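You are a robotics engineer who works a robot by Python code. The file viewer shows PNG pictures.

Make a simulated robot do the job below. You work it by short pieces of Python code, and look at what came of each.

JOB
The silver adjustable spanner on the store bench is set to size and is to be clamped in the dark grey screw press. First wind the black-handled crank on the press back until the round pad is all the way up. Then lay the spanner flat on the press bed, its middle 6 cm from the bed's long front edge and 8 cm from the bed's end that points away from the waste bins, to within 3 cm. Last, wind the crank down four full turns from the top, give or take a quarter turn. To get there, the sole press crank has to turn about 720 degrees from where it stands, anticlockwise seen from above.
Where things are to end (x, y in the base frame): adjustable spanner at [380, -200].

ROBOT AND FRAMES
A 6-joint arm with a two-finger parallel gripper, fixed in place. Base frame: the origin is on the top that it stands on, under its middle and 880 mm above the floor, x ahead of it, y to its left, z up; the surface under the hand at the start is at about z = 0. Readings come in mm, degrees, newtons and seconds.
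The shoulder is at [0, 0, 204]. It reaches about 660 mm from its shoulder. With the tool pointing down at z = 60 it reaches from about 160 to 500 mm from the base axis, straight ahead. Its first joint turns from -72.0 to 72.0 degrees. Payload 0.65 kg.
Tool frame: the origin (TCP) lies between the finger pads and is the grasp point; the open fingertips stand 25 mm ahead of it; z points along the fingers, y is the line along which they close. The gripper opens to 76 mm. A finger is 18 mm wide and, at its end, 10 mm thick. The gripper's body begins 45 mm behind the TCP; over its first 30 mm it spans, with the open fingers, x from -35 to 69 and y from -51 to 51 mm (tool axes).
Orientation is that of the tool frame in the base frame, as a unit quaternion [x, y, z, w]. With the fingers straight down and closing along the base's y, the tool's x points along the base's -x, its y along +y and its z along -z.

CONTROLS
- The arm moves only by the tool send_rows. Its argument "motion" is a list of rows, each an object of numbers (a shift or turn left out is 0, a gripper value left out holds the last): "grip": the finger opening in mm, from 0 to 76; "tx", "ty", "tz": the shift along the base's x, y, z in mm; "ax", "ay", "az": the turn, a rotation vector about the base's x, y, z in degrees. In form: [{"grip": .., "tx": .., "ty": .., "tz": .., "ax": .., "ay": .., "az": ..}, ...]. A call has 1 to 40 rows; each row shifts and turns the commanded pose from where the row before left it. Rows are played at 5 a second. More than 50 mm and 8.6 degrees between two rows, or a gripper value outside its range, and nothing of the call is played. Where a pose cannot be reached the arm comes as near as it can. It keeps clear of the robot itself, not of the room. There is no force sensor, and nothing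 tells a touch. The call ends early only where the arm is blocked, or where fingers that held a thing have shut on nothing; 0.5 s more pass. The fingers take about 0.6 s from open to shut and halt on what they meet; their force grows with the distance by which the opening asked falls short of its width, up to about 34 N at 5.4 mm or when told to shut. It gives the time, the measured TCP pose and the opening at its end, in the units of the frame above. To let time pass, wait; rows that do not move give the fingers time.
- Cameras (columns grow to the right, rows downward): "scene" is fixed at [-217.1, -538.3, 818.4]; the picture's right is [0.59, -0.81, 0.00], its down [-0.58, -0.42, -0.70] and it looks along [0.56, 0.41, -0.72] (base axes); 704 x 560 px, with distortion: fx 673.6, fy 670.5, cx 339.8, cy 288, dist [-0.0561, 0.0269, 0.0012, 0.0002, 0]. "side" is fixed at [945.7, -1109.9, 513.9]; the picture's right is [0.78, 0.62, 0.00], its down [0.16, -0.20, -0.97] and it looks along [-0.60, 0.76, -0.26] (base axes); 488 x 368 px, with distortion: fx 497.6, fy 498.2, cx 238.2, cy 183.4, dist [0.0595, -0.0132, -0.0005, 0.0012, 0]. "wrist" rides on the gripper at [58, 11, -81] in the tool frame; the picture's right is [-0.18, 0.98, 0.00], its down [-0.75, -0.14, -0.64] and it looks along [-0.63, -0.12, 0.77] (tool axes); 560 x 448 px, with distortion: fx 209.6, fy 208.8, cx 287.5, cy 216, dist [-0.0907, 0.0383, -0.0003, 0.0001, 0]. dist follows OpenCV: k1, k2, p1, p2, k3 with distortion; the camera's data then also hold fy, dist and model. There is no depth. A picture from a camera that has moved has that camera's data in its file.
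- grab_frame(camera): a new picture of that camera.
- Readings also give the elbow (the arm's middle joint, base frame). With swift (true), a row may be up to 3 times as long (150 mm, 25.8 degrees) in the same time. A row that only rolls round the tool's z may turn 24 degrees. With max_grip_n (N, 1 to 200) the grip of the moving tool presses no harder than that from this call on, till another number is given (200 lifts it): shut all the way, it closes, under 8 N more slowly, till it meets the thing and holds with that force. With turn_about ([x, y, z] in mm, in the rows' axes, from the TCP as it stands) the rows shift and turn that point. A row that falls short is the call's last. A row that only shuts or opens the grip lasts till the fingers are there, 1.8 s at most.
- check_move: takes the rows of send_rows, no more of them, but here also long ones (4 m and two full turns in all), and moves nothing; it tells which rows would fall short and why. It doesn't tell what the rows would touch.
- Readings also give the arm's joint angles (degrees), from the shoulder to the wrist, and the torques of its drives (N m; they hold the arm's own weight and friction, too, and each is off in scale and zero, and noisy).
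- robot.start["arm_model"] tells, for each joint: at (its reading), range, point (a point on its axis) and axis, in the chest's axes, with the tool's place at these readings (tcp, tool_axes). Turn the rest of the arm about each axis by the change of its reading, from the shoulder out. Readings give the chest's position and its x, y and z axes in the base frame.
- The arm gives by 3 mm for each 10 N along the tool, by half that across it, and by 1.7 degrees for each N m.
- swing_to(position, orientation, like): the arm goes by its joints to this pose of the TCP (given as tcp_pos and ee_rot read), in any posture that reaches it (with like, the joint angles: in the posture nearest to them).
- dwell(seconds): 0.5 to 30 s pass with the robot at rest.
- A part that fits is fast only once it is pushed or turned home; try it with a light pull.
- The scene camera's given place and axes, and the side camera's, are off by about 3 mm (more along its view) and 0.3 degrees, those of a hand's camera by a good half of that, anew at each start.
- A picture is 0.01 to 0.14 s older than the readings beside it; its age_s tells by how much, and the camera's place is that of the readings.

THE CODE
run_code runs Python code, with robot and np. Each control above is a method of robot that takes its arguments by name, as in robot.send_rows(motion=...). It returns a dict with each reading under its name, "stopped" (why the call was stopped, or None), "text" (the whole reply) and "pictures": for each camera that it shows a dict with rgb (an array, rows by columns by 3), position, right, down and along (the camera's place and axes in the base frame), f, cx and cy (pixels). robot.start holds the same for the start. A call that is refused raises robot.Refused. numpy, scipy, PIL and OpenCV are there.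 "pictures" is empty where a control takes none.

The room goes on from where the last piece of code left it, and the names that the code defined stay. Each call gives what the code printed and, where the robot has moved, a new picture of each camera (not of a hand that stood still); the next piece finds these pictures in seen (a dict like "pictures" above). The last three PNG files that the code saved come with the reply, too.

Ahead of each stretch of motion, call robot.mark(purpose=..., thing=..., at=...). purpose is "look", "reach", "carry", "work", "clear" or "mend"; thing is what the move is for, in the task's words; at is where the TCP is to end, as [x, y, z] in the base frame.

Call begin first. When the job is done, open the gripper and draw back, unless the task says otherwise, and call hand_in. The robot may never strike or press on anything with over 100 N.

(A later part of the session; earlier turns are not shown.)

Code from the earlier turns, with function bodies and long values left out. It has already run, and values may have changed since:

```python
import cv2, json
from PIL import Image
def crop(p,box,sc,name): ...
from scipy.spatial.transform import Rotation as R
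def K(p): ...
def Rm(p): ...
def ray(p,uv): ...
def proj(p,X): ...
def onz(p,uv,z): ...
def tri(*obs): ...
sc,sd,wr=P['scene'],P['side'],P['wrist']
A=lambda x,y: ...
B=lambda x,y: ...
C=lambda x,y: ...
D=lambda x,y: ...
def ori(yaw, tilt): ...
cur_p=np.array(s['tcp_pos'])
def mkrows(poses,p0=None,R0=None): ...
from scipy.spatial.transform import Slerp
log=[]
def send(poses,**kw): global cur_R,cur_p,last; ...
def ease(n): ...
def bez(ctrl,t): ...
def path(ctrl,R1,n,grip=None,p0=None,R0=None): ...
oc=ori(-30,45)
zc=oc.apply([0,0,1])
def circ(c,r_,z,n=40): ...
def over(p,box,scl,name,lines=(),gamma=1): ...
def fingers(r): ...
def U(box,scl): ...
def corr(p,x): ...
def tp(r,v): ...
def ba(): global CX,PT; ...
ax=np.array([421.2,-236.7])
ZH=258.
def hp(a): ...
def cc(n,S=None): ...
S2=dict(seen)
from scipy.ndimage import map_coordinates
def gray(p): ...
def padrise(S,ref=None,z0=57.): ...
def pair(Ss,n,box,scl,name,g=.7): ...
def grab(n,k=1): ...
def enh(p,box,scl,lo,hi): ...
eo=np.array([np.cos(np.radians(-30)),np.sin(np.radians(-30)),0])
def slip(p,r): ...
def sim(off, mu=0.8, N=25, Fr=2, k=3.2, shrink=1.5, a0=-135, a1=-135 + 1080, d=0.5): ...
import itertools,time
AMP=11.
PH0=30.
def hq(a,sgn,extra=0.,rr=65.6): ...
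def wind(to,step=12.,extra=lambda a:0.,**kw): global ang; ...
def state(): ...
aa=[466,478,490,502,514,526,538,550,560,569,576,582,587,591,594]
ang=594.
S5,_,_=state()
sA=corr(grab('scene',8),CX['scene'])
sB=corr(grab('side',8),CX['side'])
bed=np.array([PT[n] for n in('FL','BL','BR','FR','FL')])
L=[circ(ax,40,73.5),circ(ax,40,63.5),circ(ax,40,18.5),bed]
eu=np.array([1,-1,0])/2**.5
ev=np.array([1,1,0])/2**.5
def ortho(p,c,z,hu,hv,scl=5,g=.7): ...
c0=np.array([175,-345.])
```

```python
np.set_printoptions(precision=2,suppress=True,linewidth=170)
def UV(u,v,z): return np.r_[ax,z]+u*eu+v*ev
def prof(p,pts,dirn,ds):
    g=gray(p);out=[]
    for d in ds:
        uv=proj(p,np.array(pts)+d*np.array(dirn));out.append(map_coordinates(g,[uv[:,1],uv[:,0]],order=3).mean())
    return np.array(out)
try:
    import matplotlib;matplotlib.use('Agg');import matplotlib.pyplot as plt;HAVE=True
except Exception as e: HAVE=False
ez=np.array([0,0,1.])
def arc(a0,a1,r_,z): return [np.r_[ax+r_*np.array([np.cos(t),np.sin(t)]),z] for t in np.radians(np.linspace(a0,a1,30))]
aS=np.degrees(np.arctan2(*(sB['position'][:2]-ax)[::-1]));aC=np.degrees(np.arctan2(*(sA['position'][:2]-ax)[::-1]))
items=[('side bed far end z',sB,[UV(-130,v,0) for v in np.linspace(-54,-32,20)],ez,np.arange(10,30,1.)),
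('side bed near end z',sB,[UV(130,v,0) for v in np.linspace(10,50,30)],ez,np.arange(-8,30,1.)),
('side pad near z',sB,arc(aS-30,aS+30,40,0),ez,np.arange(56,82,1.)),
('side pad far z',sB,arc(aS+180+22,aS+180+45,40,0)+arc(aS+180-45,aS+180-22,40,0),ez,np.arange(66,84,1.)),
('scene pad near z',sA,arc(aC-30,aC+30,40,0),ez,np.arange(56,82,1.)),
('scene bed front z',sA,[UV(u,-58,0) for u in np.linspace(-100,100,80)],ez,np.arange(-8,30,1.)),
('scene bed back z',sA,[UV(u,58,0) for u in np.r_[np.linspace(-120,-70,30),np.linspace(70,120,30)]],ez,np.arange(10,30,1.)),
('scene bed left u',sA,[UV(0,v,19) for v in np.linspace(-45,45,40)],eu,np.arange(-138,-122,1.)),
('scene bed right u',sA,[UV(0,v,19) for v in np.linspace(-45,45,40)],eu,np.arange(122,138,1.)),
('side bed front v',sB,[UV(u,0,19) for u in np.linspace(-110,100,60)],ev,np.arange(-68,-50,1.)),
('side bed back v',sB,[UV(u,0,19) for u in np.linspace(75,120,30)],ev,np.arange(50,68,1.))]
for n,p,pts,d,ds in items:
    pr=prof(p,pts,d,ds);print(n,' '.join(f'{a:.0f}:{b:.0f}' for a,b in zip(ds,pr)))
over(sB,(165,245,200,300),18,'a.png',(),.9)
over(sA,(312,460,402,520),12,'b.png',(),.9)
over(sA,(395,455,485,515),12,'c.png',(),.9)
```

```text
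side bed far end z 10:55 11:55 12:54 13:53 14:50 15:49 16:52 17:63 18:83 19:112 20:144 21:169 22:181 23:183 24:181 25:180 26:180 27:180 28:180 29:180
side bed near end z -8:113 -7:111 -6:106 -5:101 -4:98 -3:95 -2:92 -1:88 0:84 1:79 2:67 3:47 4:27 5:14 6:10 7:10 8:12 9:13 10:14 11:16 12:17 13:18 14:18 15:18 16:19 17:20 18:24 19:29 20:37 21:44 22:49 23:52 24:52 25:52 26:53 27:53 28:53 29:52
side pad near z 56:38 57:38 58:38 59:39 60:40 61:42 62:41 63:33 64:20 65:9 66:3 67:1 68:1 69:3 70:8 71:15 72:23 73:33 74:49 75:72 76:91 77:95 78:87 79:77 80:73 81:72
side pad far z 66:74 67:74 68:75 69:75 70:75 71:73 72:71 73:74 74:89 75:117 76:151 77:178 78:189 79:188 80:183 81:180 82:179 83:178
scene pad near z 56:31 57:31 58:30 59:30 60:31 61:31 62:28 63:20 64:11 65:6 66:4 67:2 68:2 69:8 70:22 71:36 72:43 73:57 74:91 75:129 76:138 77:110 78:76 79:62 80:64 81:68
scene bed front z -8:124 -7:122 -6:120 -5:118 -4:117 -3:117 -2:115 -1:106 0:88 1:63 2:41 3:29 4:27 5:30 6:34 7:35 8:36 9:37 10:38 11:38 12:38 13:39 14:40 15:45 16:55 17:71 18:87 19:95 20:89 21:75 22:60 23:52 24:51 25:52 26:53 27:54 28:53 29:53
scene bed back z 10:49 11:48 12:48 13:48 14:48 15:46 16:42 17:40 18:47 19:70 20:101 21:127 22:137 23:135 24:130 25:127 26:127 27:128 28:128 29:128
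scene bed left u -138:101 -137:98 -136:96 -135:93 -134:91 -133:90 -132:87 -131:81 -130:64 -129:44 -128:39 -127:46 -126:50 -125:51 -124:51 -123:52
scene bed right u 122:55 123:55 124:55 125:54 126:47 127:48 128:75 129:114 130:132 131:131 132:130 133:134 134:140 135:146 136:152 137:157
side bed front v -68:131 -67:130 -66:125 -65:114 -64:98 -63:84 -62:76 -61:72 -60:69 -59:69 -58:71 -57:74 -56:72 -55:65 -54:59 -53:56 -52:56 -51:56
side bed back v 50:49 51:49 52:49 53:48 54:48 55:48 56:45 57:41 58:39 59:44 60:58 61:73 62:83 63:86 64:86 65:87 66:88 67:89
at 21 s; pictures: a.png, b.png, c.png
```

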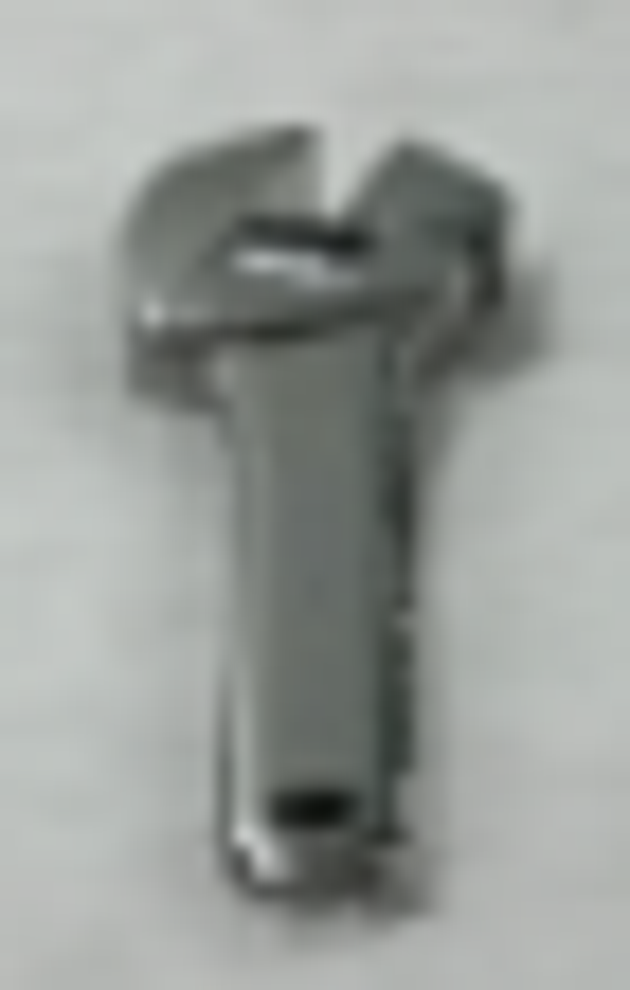

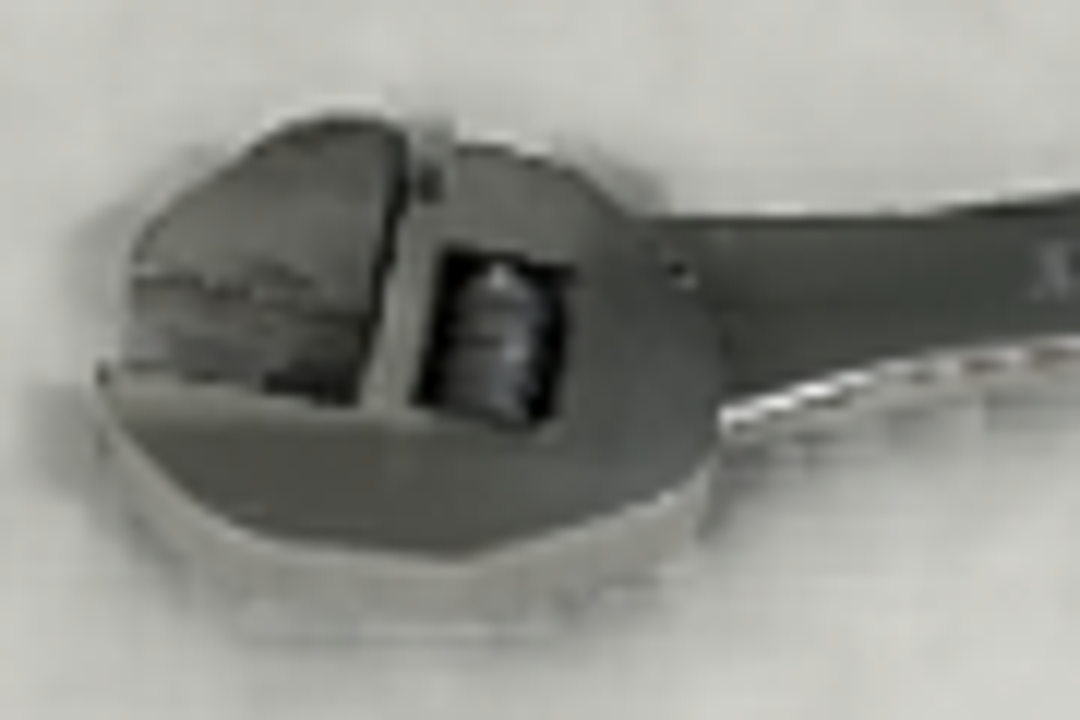

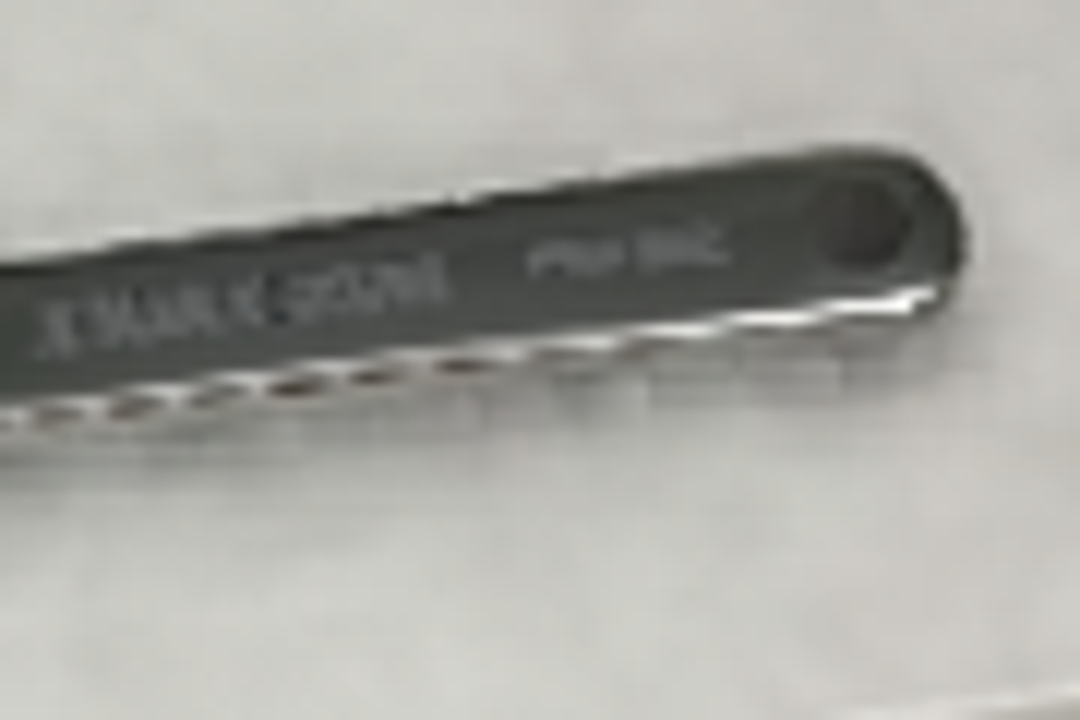

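```python
def on_tool_y(p,uv,r,y):
    o,d=ray(p,uv);Rr=R.from_quat(r['ee_rot']);o=Rr.inv().apply(o-np.array(r['tcp_pos']));d=Rr.inv().apply(d);return o+d*(y-o[1])/d[1]
F=U((385,130),6)
for px in[(592,185),(480,80),(545,240),(90,440),(168,432),(80,345)]:
    print(px,[on_tool_y(sA,F(*px),log[2][2],y) for y in(-15,0,15)])
def on_plane(p,uv,n,d0):
    o,d=ray(p,uv);X=o+d*(d0-(o-np.r_[ax,0])@n)/(d@n);q=X-np.r_[ax,0];return np.array([q@eu,q@ev,q[2]])
print('head',on_plane(sA,A(440,555),ev,-33),on_plane(sA,A(436,445),ev,-33),on_plane(sB,B(420,336),eu,34))
down=R.from_quat([0,1,0,0])
def tv(yaw,tilt): return tilt*np.array([np.sin(np.radians(yaw)),-np.cos(np.radians(yaw)),0])
def ori2(yaw,tvec): return R.from_rotvec(tvec,degrees=True)*R.from_euler('z',yaw,degrees=True)*down
print((ori2(-30,tv(-30,45))*oc.inv()).magnitude())
def trap(n,k=3):
    w=np.minimum(1,np.minimum(np.arange(1,n+1),np.arange(n,0,-1))/(k+.0));return np.cumsum(w)/w.sum()
YP=-226.;TL=15.
op=ori(YP,TL);zp=op.apply([0,0,1])
Gc=np.array([187.3,-362.4,7.5])      # where the pads meet the handle
G=Gc-zp*21.0
print('G',G,'low corner',min((G+op.apply([x,0,25]))[2] for x in(-9,9)))
preG=G-zp*65
p0=cur_p.copy();p1=p0-zc*45
def plan_pick():
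    poses=[(p0,oc,46),(p0-zc*8,oc),(p0-zc*25,oc),(p1,oc)]
    for t in trap(27,3):
        poses.append((bez([p1,p1-zc*130,preG-zp*170,preG],t**.85),ori2(-30+(YP+30)*t,tv(-30,45)*(1-t)**1.5+tv(YP,TL)*t**1.5)))
    return poses
pk=plan_pick();rows=mkrows(pk)
def lim(rows): return max(np.linalg.norm([r['tx'],r['ty'],r['tz']]) for r in rows),max(np.linalg.norm([r['ax'],r['ay'],r['az']]) for r in rows),len(rows)
print(lim(rows));print(np.array([q[0] for q in pk])[::3])
opl=ori(-45,TL);zl=opl.apply([0,0,1]);PL=UV(-80,0,27.5)-21*zl
print(robot.check_move(motion=mkrows(pk+[(G,op),(G+[0,0,50],op)]+[((G+[0,0,50])*(1-t)+t*(PL-ev*120+[0,0,20]),ori(YP+(-45-YP)*t,TL)) for t in(.25,.5,.75,1)]+[(PL,opl)]))['text'])
```

```text
(592, 185) [array([-34.68, -15.  , -50.28]), array([-33.82,   0.  , -32.83]), array([-32.97,  15.  , -15.37])]
(480, 80) [array([-36.29, -15.  , -98.66]), array([-35.47,   0.  , -82.45]), array([-34.66,  15.  , -66.24])]
(545, 240) [array([-19.52, -15.  , -49.09]), array([-18.28,   0.  , -31.61]), array([-17.03,  15.  , -14.12])]
(90, 440) [array([  71.48,  -15.  , -111.66]), array([ 75.07,   0.  , -95.78]), array([ 78.66,  15.  , -79.91])]
(168, 432) [array([ 60.88, -15.  , -95.54]), array([ 64.2 ,   0.  , -79.25]), array([ 67.52,  15.  , -62.96])]
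(80, 345) [array([  55.79,  -15.  , -133.13]), array([  58.98,    0.  , -117.81]), array([  62.16,   15.  , -102.49])]
head [-33.46 -33.   156.23] [-38.17 -33.   199.13] [ 34.    13.67 154.76]
2.4591502649036963e-16
G [ 191.08 -366.31   27.78] low corner 1.3069252889210397
(np.float64(20.000000000000007), np.float64(8.364722545238934), 31)
[[ 377.04 -286.54  258.  ]
 [ 349.49 -270.63  289.82]
 [ 323.28 -263.28  313.37]
 [ 296.44 -273.11  320.46]
 [ 275.41 -293.78  309.81]
 [ 258.05 -318.64  286.81]
 [ 243.34 -343.19  254.64]
 [ 230.6  -363.87  215.56]
 [ 219.33 -377.69  171.41]
 [ 209.13 -382.    123.69]
 [ 202.76 -378.41   90.57]]
every row is in reach
at 21 s; pictures: scene, wrist, side
```

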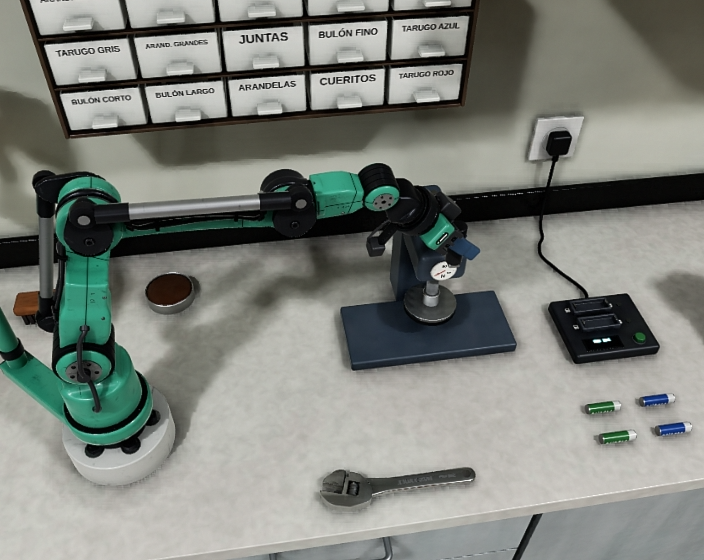

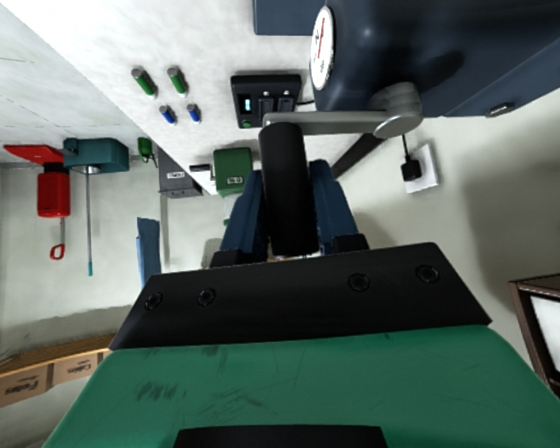

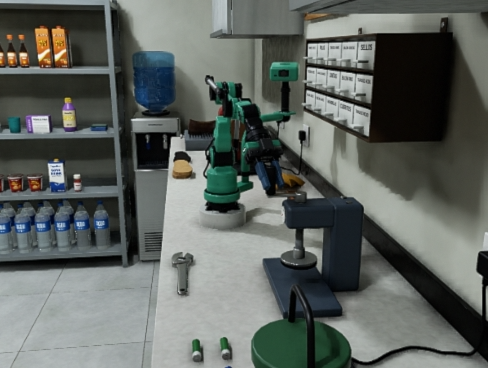

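```python
robot.mark(purpose='clear',thing='black handle of the press crank',at=p1.tolist())
r=send(pk[:4])
if r['stopped'] is None and r['finger_gap']>40:
    robot.mark(purpose='reach',thing='silver adjustable spanner',at=G.tolist())
    r=send(pk[4:])
print(r['text'])
```

```text
t 22.2 stop None tcp [349.0, -270.1, 287.6] err [-0.49  0.53 -2.22] rot [-0.29 -0.09  0.04] gap 46.0 tq [0.28, -4.99, -0.2, -4.72, -0.02, -0.42, 0.02]
t 28.1 stop None tcp [203.9, -380.6, 89.2] err [ 1.14 -2.19 -1.37] rot [0.05 0.1  0.02] gap 46.0 tq [1.05, -9.08, -0.35, -4.47, 0.01, 0.2, 0.0]
time: 28.1
tcp_pos: [203.9, -380.6, 89.2]
ee_rot: [0.912, -0.387, -0.121, -0.051]
finger_gap: 46.0
joint angles: [60.3, 63.0, 0.0, 103.0, -3.8, 104.6, 165.2]
joint torques: [1.05, -9.08, -0.35, -4.47, 0.01, 0.2, 0.0]
elbow: [87.1, -152.2, 295.0]
joints allow a turn about the tool's z of: [0.0, -330.0]
chest position: [0.1, 0.5, 204.2]
chest axes: [[1.0, 0.0, 0.0], [0.0, 1.0, 0.0], [0.0, 0.0, 1.0]]
at 28 s; pictures: scene, wrist, side
```

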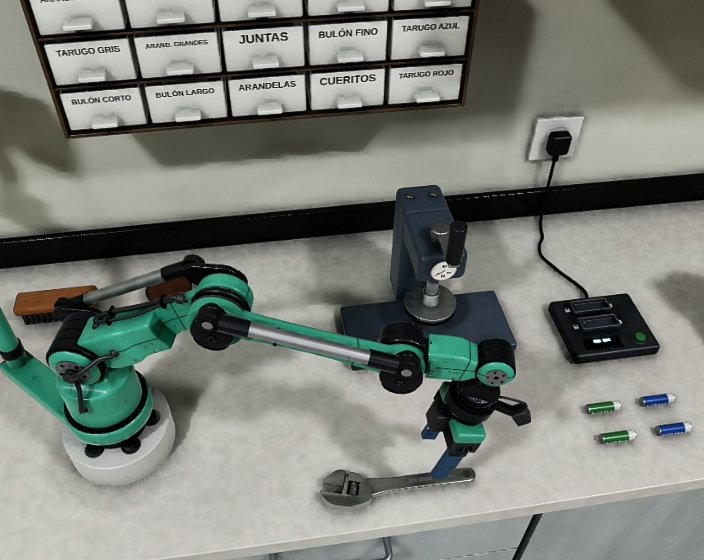

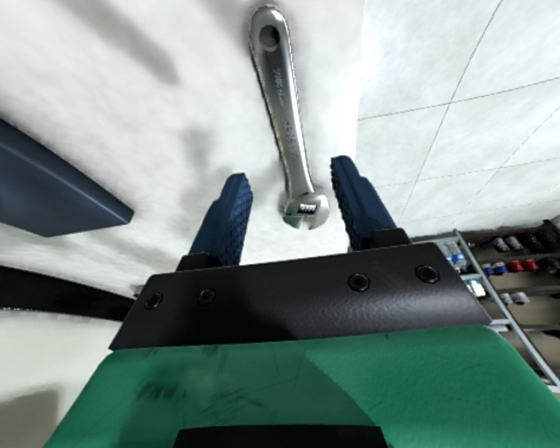

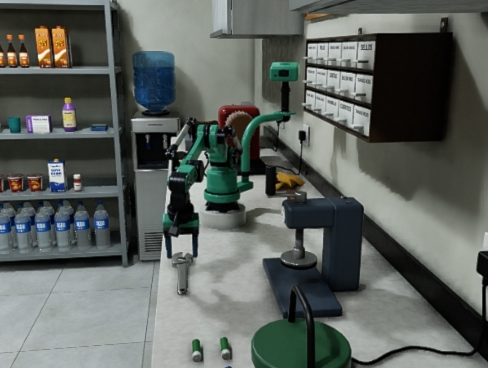

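```python
S6=dict(seen);r6=last
wB=corr(grab('wrist',4),CX['wrist'])
Image.fromarray(np.vstack([ortho(p,c0,10,120,40,4) for p in(sA,wB)]+[ortho(wB,c0,15,120,40,4)])).save('a.png')
over(wB,(230,0,350,240),5,'b.png',[[Gc]],.9)
print(padrise(seen))
print('hole',tri((wB,(269,38.5)),(sA,U((395,455),12)(858,222))))
over(cc('side'),(155,195,215,300),9,'c.png',fingers(r6),.8)
```

```text
[('side', np.float64(15.8), np.float64(0.96)), ('scene', np.float64(15.9), np.float64(0.95))]
hole (array([ 234.59, -412.42,   11.67]), array([0.17, 0.17]))
at 28 s; pictures: a.png, b.png, c.png
```

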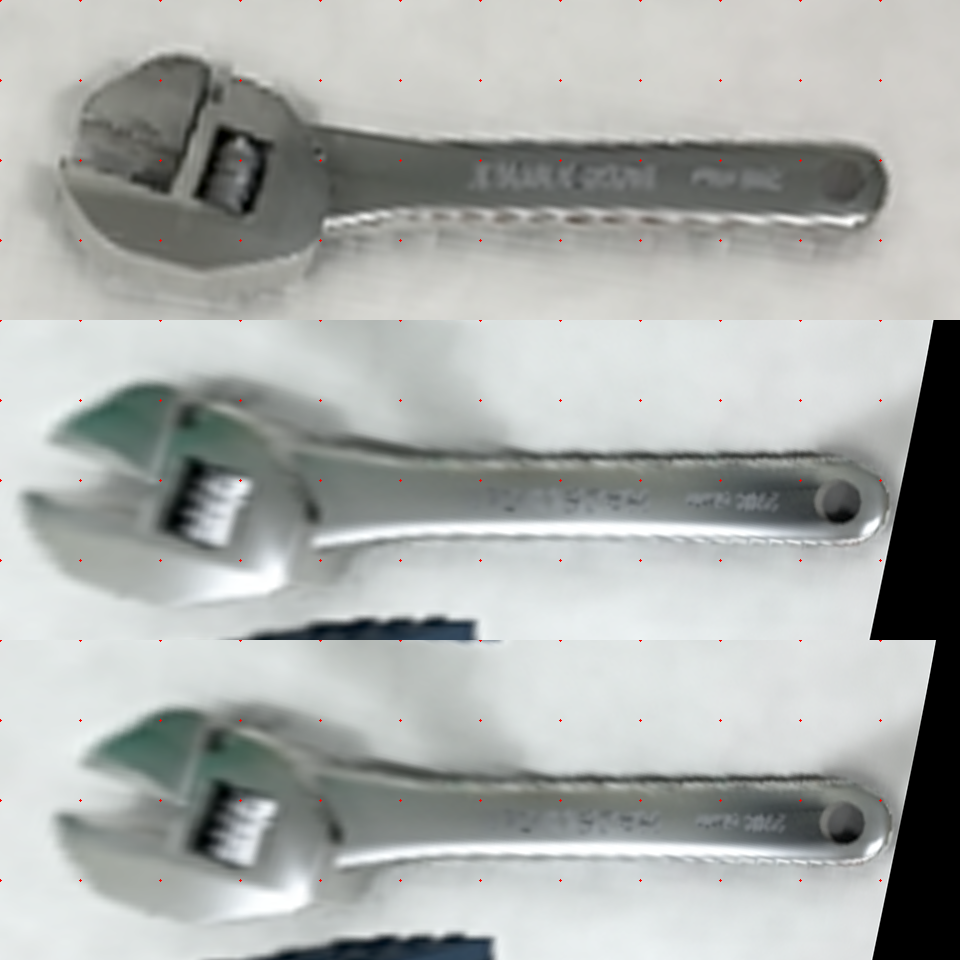

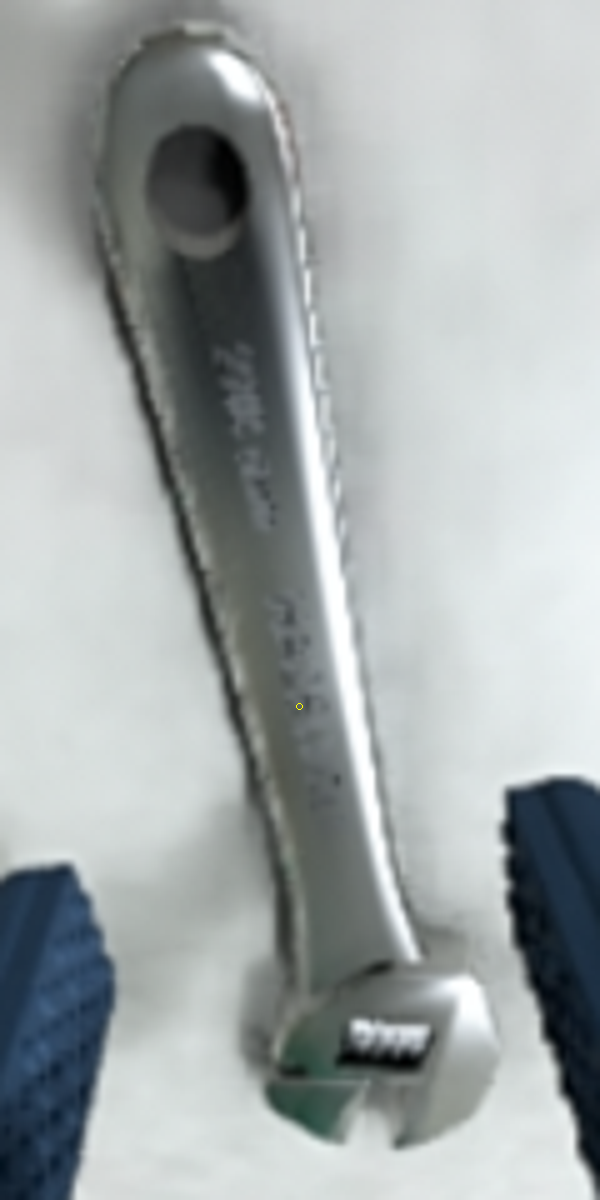

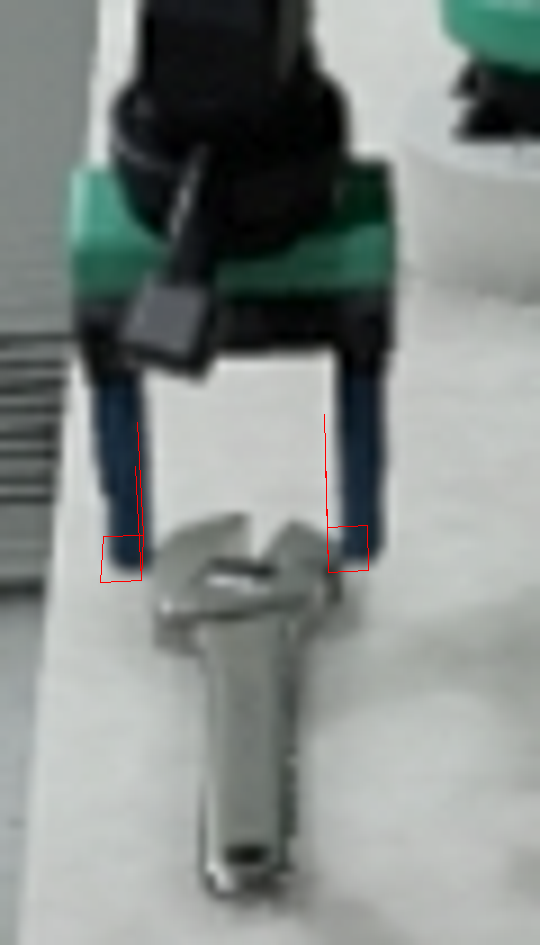

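```python
G2=G+np.array([0,0,.8])-0.4*ev-1.5*eu
robot.mark(purpose='reach',thing='silver adjustable spanner',at=G2.tolist())
r=send(path([G2],op,7)+[(G2,op,0)],max_grip_n=200)
rG=r
```

```text
t 30.7 stop None tcp [189.3, -367.6, 27.8] err [-0.43 -2.07 -0.78] rot [0.04 0.08 0.06] gap 21.2 tq [0.59, -8.56, -0.26, -4.09, -0.08, 0.22, 0.02]
at 31 s; pictures: scene, wrist, side
```

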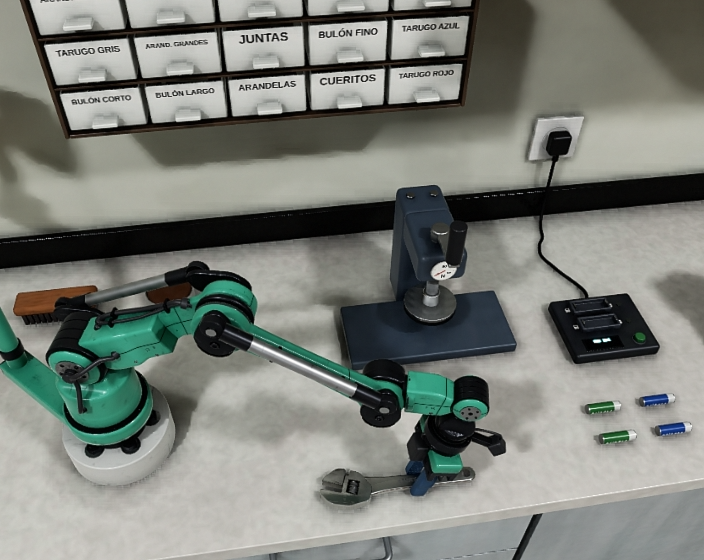

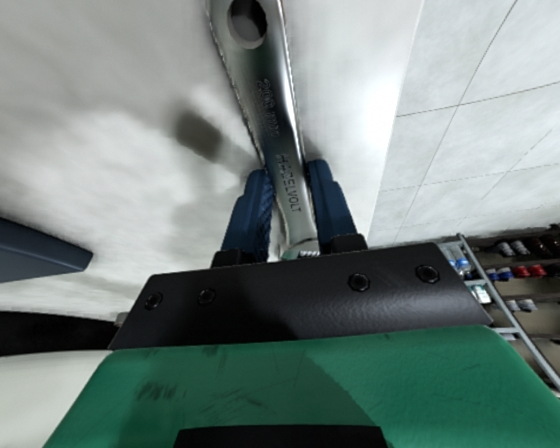

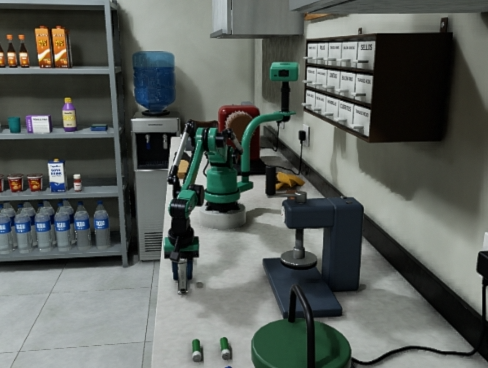

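```python
S7=dict(seen)
mid0=np.r_[c0,7.5]+(-1.2)*eu+(-4.2)*ev
RG=R.from_quat(rG['ee_rot']);mid_t=RG.inv().apply(mid0-np.array(rG['tcp_pos']))
opl=ori(-45,TL)
PL=UV(-57,0,27.5)-opl.apply(mid_t);print(mid_t,PL,(PL-np.r_[ax,0])@eu)
robot.mark(purpose='carry',thing='silver adjustable spanner',at=PL.tolist())
r=send(path([G2+[0,0,36]],op,5))
wl=grab('wrist')
pair([S7,{'wrist':wl}],'wrist',(190,0,370,270),4,'a.png',.9)
```

```text
[-21.09  -1.23  26.71] [ 362.47 -176.23   47.84] -84.28539431249506
t 32.0 stop None tcp [189.6, -366.4, 64.9] err [-0.13 -0.87  0.32] rot [-0.09 -0.23  0.04] gap 21.2 tq [0.62, -9.26, -0.18, -4.44, -0.12, 0.34, -0.03]
at 32 s; pictures: scene, wrist, side, a.png
```

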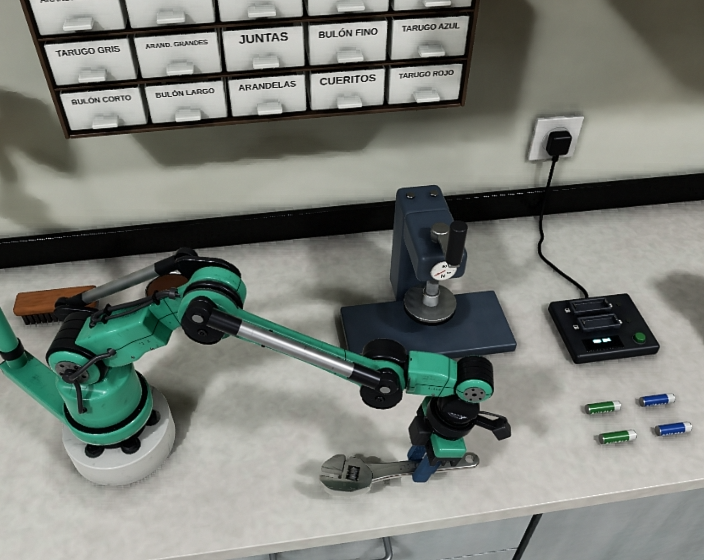

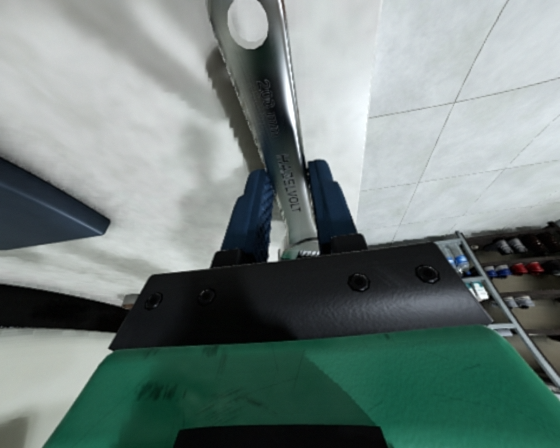

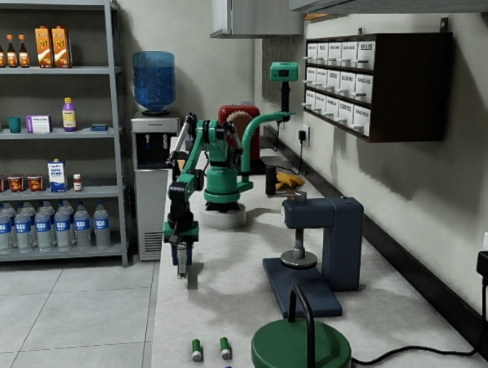

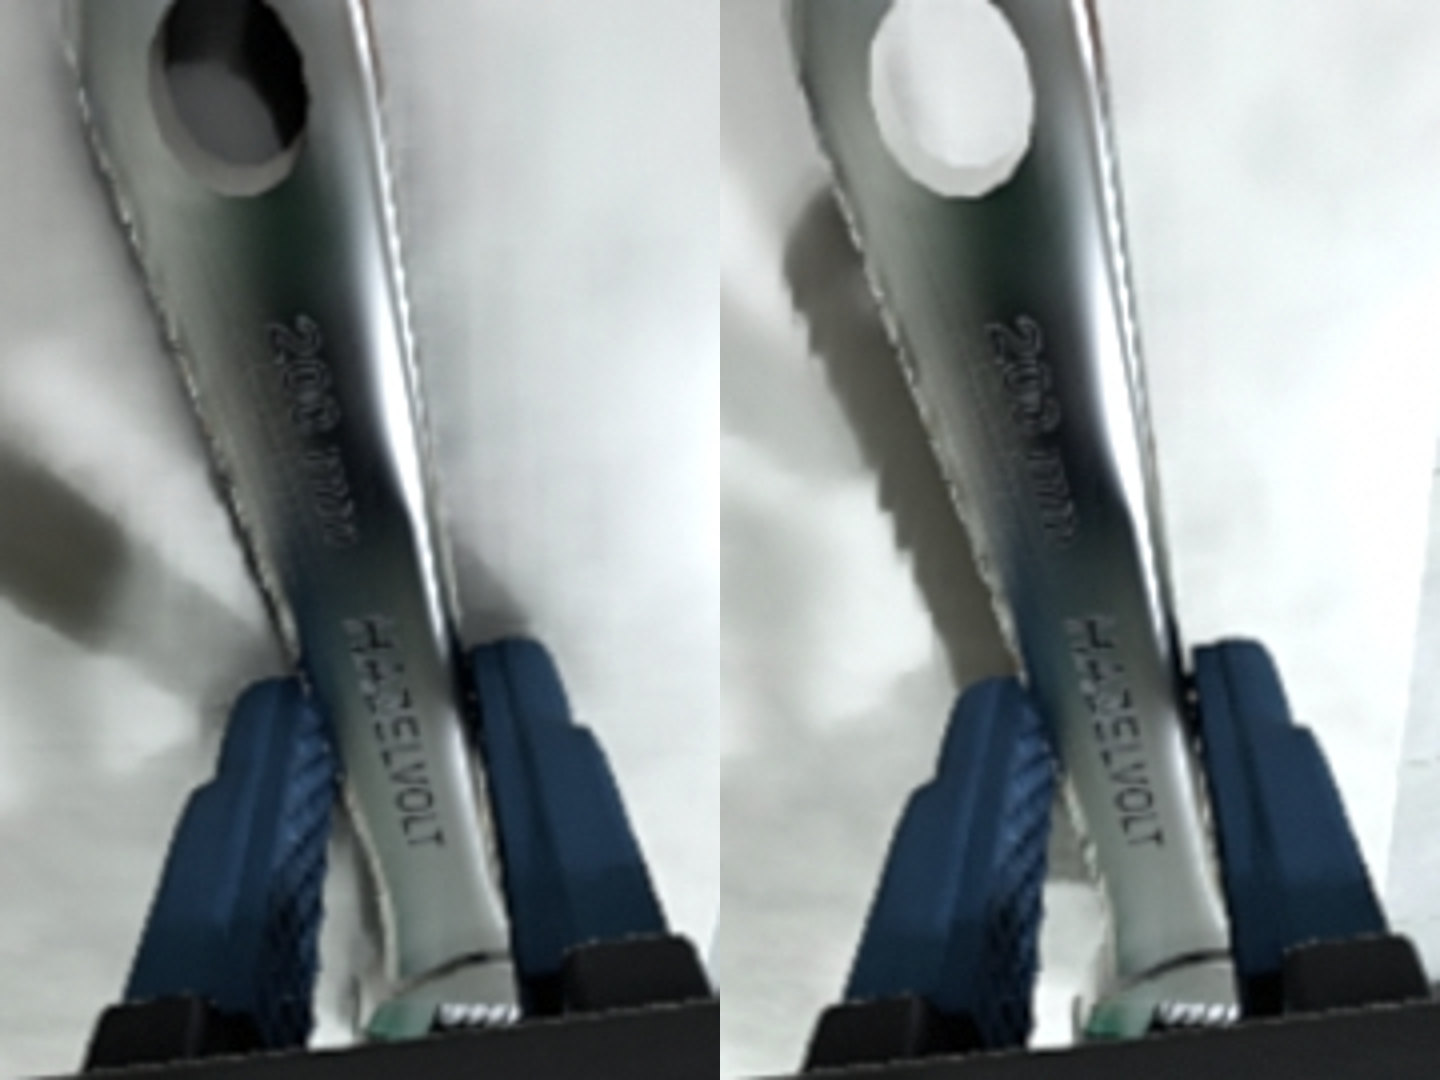

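```python
prePL=PL-ev*88+[0,0,13]
pa=cur_p.copy()
poses=[(bez([pa,(pa+prePL)/2+[0,0,10]-20*ev,prePL],t),ori(YP+(-45-YP)*t,TL)) for t in trap(24,3)]
print(lim(mkrows(poses)))
r=send(poses)
def spanner_model(r):
    Rr=R.from_quat(r['ee_rot']);T=np.array(r['tcp_pos'])
    pts=[(-104,-2),(-97,-15),(-85,-25),(-68,-29),(-45,-24),(-38,-17),(-15,-14),(95,-16),(102,-5),(95,6),(-15,6),(-40,8),(-55,19),(-75,23),(-97,9),(-104,-2)]
    X=np.array([np.r_[c0,15 if u<-39 else 11]+u*eu+v*ev for u,v in pts])
    return T+(Rr*RG.inv()).apply(X-np.array(rG['tcp_pos']))
S={n:grab(n) for n in('scene','side','wrist')}
over(cc('scene',S),(290,270,500,410),5,'a.png',[spanner_model(r)],.8)
over(cc('side',S),(215,190,335,310),8,'b.png',[spanner_model(r)],.8)
```

```text
(np.float64(9.271478383325636), np.float64(8.22727272727276), 24)
t 37.2 stop None tcp [299.7, -239.0, 60.5] err [-0.55 -0.55 -0.34] rot [-0.36 -0.04 -0.24] gap 21.1 tq [0.2, -7.14, -0.3, -3.76, -0.16, -0.45, -0.04]
at 37 s; pictures: scene, wrist, side, a.png, b.png
```

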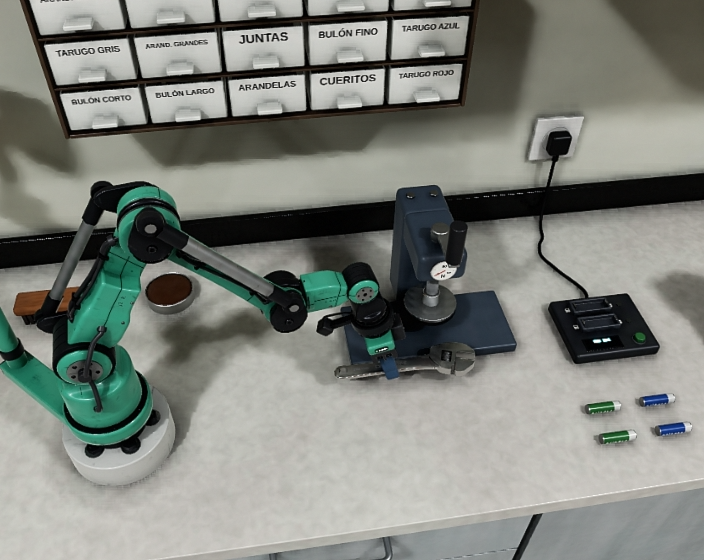

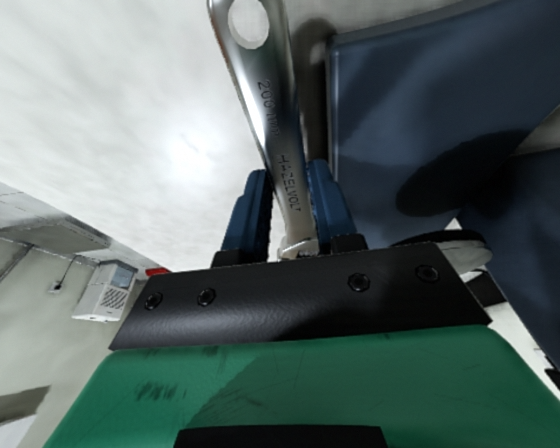

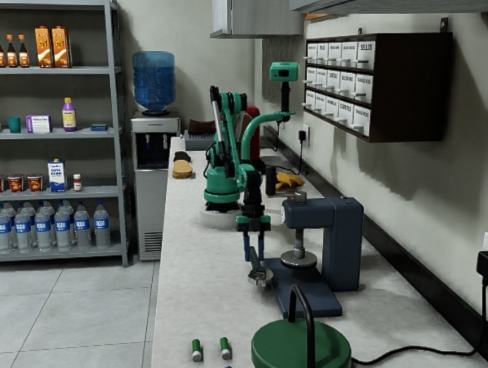

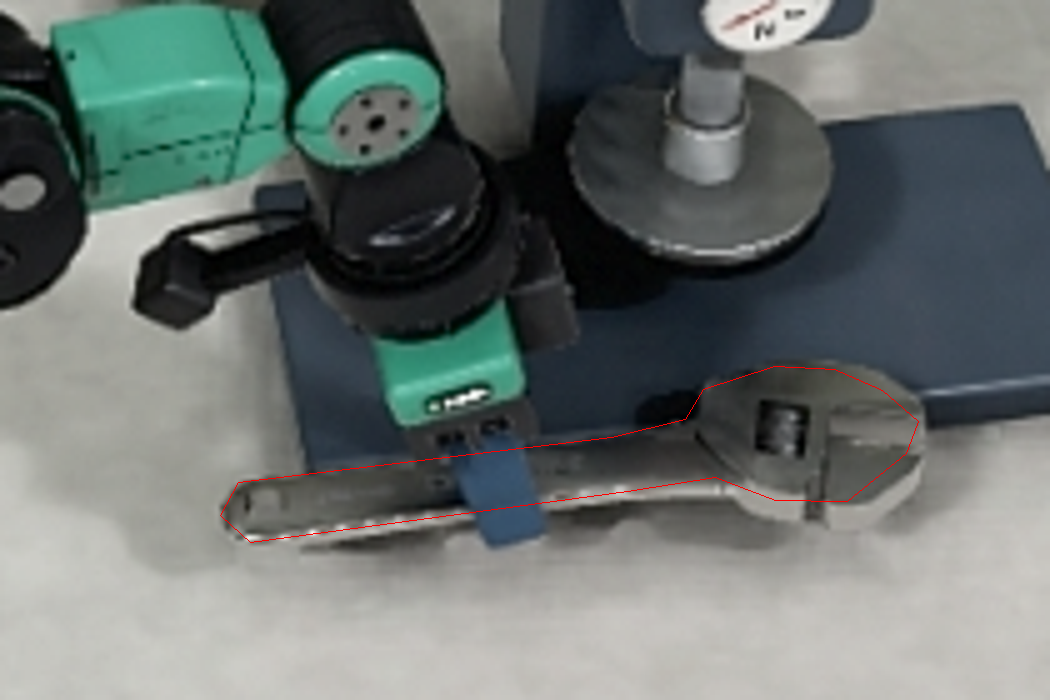

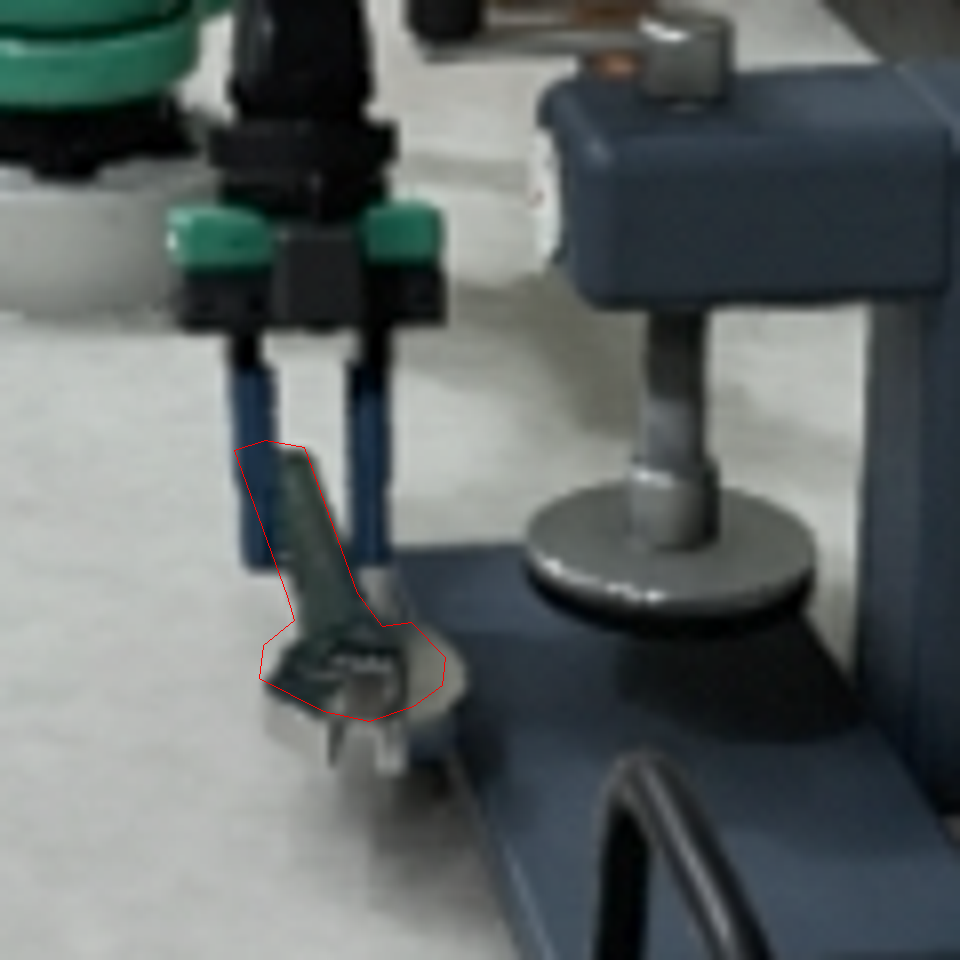

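```python
PL2=PL-1.5*ev+[0,0,0.3]
robot.mark(purpose='carry',thing='silver adjustable spanner',at=PL2.tolist())
poses=path([PL2-ev*15+[0,0,13],PL2+[0,0,14],PL2],opl,12)
r=send(poses)
S={n:grab(n) for n in('scene','side','wrist')}
over(cc('scene',S),(290,230,500,380),5,'a.png',[spanner_model(r)],.8)
over(cc('side',S),(235,190,355,310),8,'b.png',[],.6)
pair([S7,S],'wrist',(190,0,370,270),3,'c.png',.9)
```

```text
t 40.0 stop None tcp [361.9, -177.4, 47.3] err [ 0.49 -0.11 -0.84] rot [-0.07  0.09 -0.23] gap 21.1 tq [0.34, -6.91, -0.18, -4.1, -0.1, -0.23, 0.03]
at 40 s; pictures: scene, wrist, side, a.png, b.png, c.png
```

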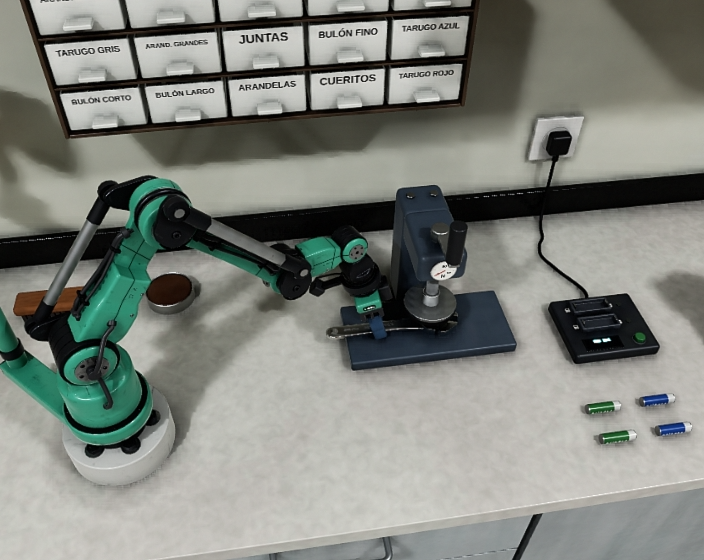

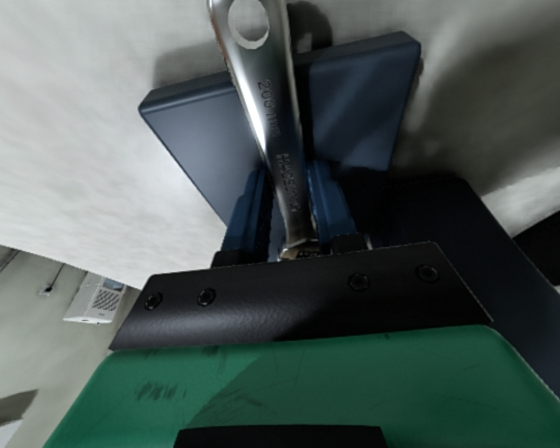

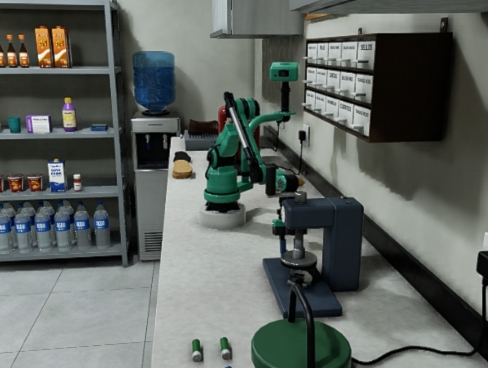

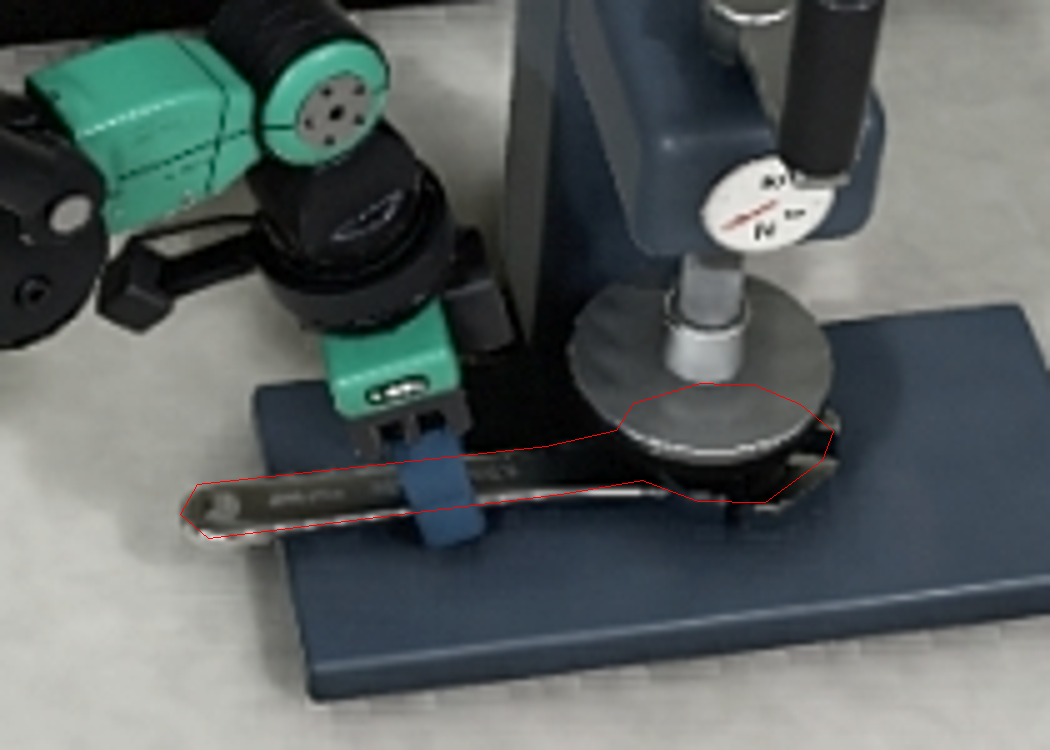

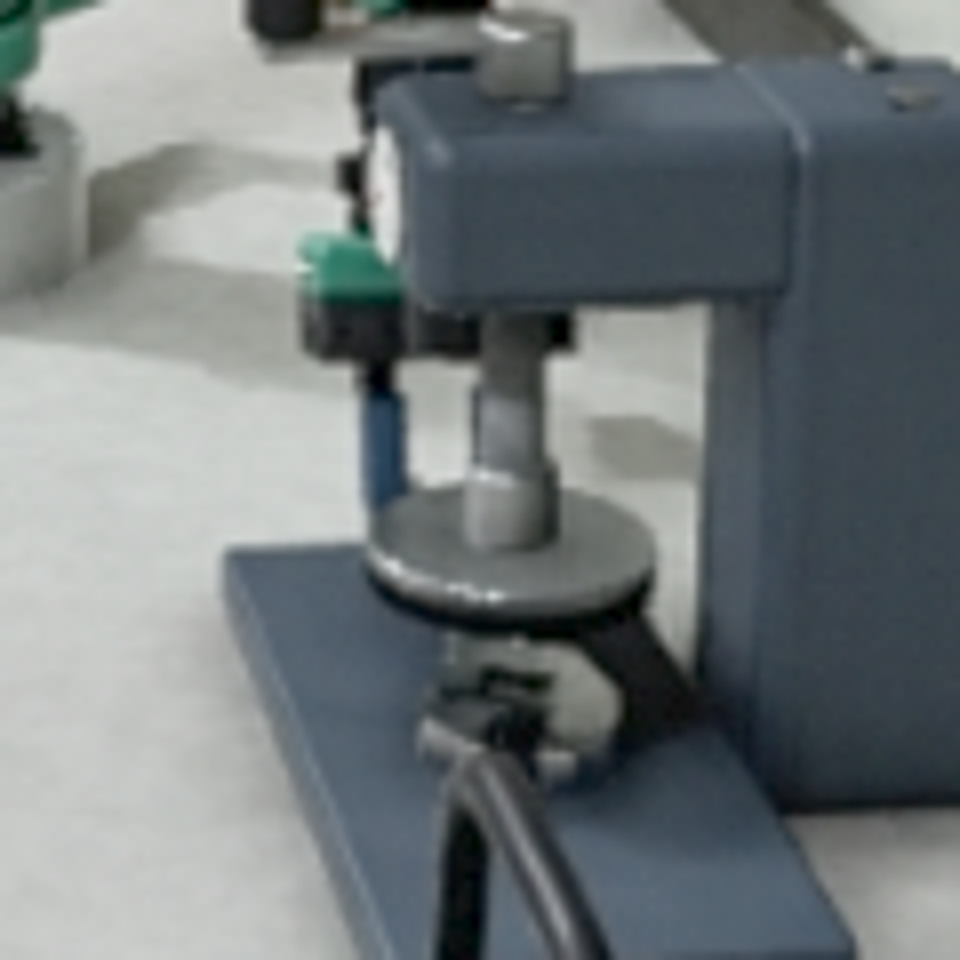

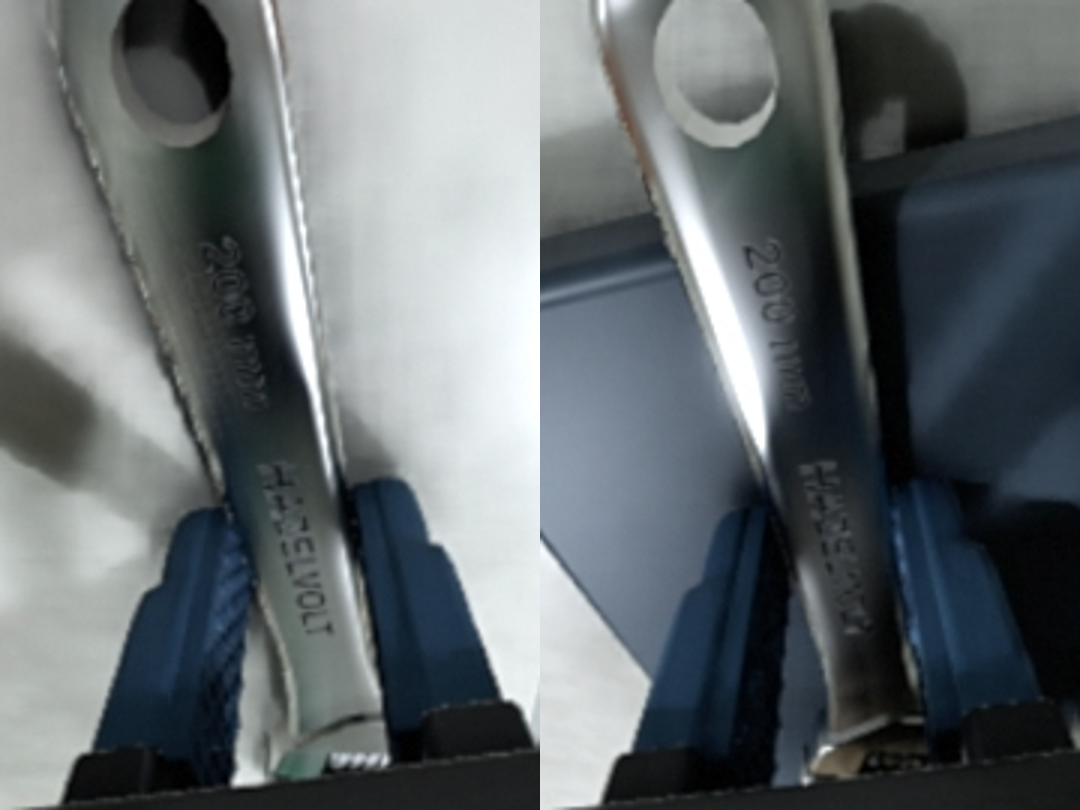

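```python
def boxpts(x,y,z,n=6): return np.array(list(itertools.product(np.linspace(*x,n),np.linspace(*y,n),np.linspace(*z,n))))
hand=np.vstack([boxpts((-9,9),(23,38),(-45,25)),boxpts((-9,9),(-38,-23),(-45,25)),boxpts((-35,69),(-51,51),(-100,-45),9),boxpts((-38,38),(-42,42),(-195,-100),9)])
def clear(p,o):
    X=p+o.apply(hand)-np.r_[ax,0];u,v,z=X@eu,X@ev,X[:,2]
    def bx(a,b,c): return np.sqrt(sum(np.maximum(0,np.maximum(l-w,w-h))**2 for w,(l,h) in zip((u,v,z),(a,b,c)))).min()
    def cy(u0,v0,r_,z0,z1): return np.hypot(np.maximum(0,np.hypot(u-u0,v-v0)-r_),np.maximum(0,np.maximum(z0-z,z-z1))).min()
    return bx((-39,39),(-40,130),(154,204)),bx((-39,39),(58,130),(0,204)),cy(0,0,41,62,76),cy(0,-65,11,212,281)
H2=hq(585,-1,rr=65.);pre2=H2-55*zc
pa=cur_p.copy();pb=pa-zl*32
rel=[(pa,opl,46),(pa-zl*5,opl),(pa-zl*17,opl),(pb,opl)]
up=[]
sl=Slerp([0,1],R.concatenate([opl,oc]))
for t in trap(13,3): up.append((bez([pb,pb-zl*150,pre2-zc*60,pre2],t),sl(t)))
cl=np.array([clear(q[0],q[1]) for q in rel+up]);print(cl.min(0),lim(mkrows(rel+up)))
chk=robot.check_move(motion=mkrows(rel+up))['text'];print(chk)
if cl.min()>12 and 'every row' in chk:
    robot.mark(purpose='clear',thing='silver adjustable spanner',at=pb.tolist())
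    r=send(rel)
    if r['stopped'] is None and r['finger_gap']>40:
        robot.mark(purpose='reach',thing='black handle of the press crank',at=H2.tolist())
        r=send(up)
```

```text
[34.46 24.24 32.48 15.63] (np.float64(37.267785408148185), np.float64(3.0421693754776866), 17)
every row is in reach
t 41.7 stop None tcp [354.9, -173.5, 78.9] err [-0.66 -2.07 -0.15] rot [-0.07  0.09 -0.23] gap 46.1 tq [0.93, -6.16, -0.23, -3.51, -0.1, -0.15, -0.01]
t 44.7 stop None tcp [343.2, -263.8, 297.0] err [-0.82  0.84  0.11] rot [ 0.1  -0.19 -0.04] gap 46.1 tq [0.17, -4.95, -0.25, -4.71, -0.04, -0.44, 0.04]
at 45 s; pictures: scene, wrist, side
```

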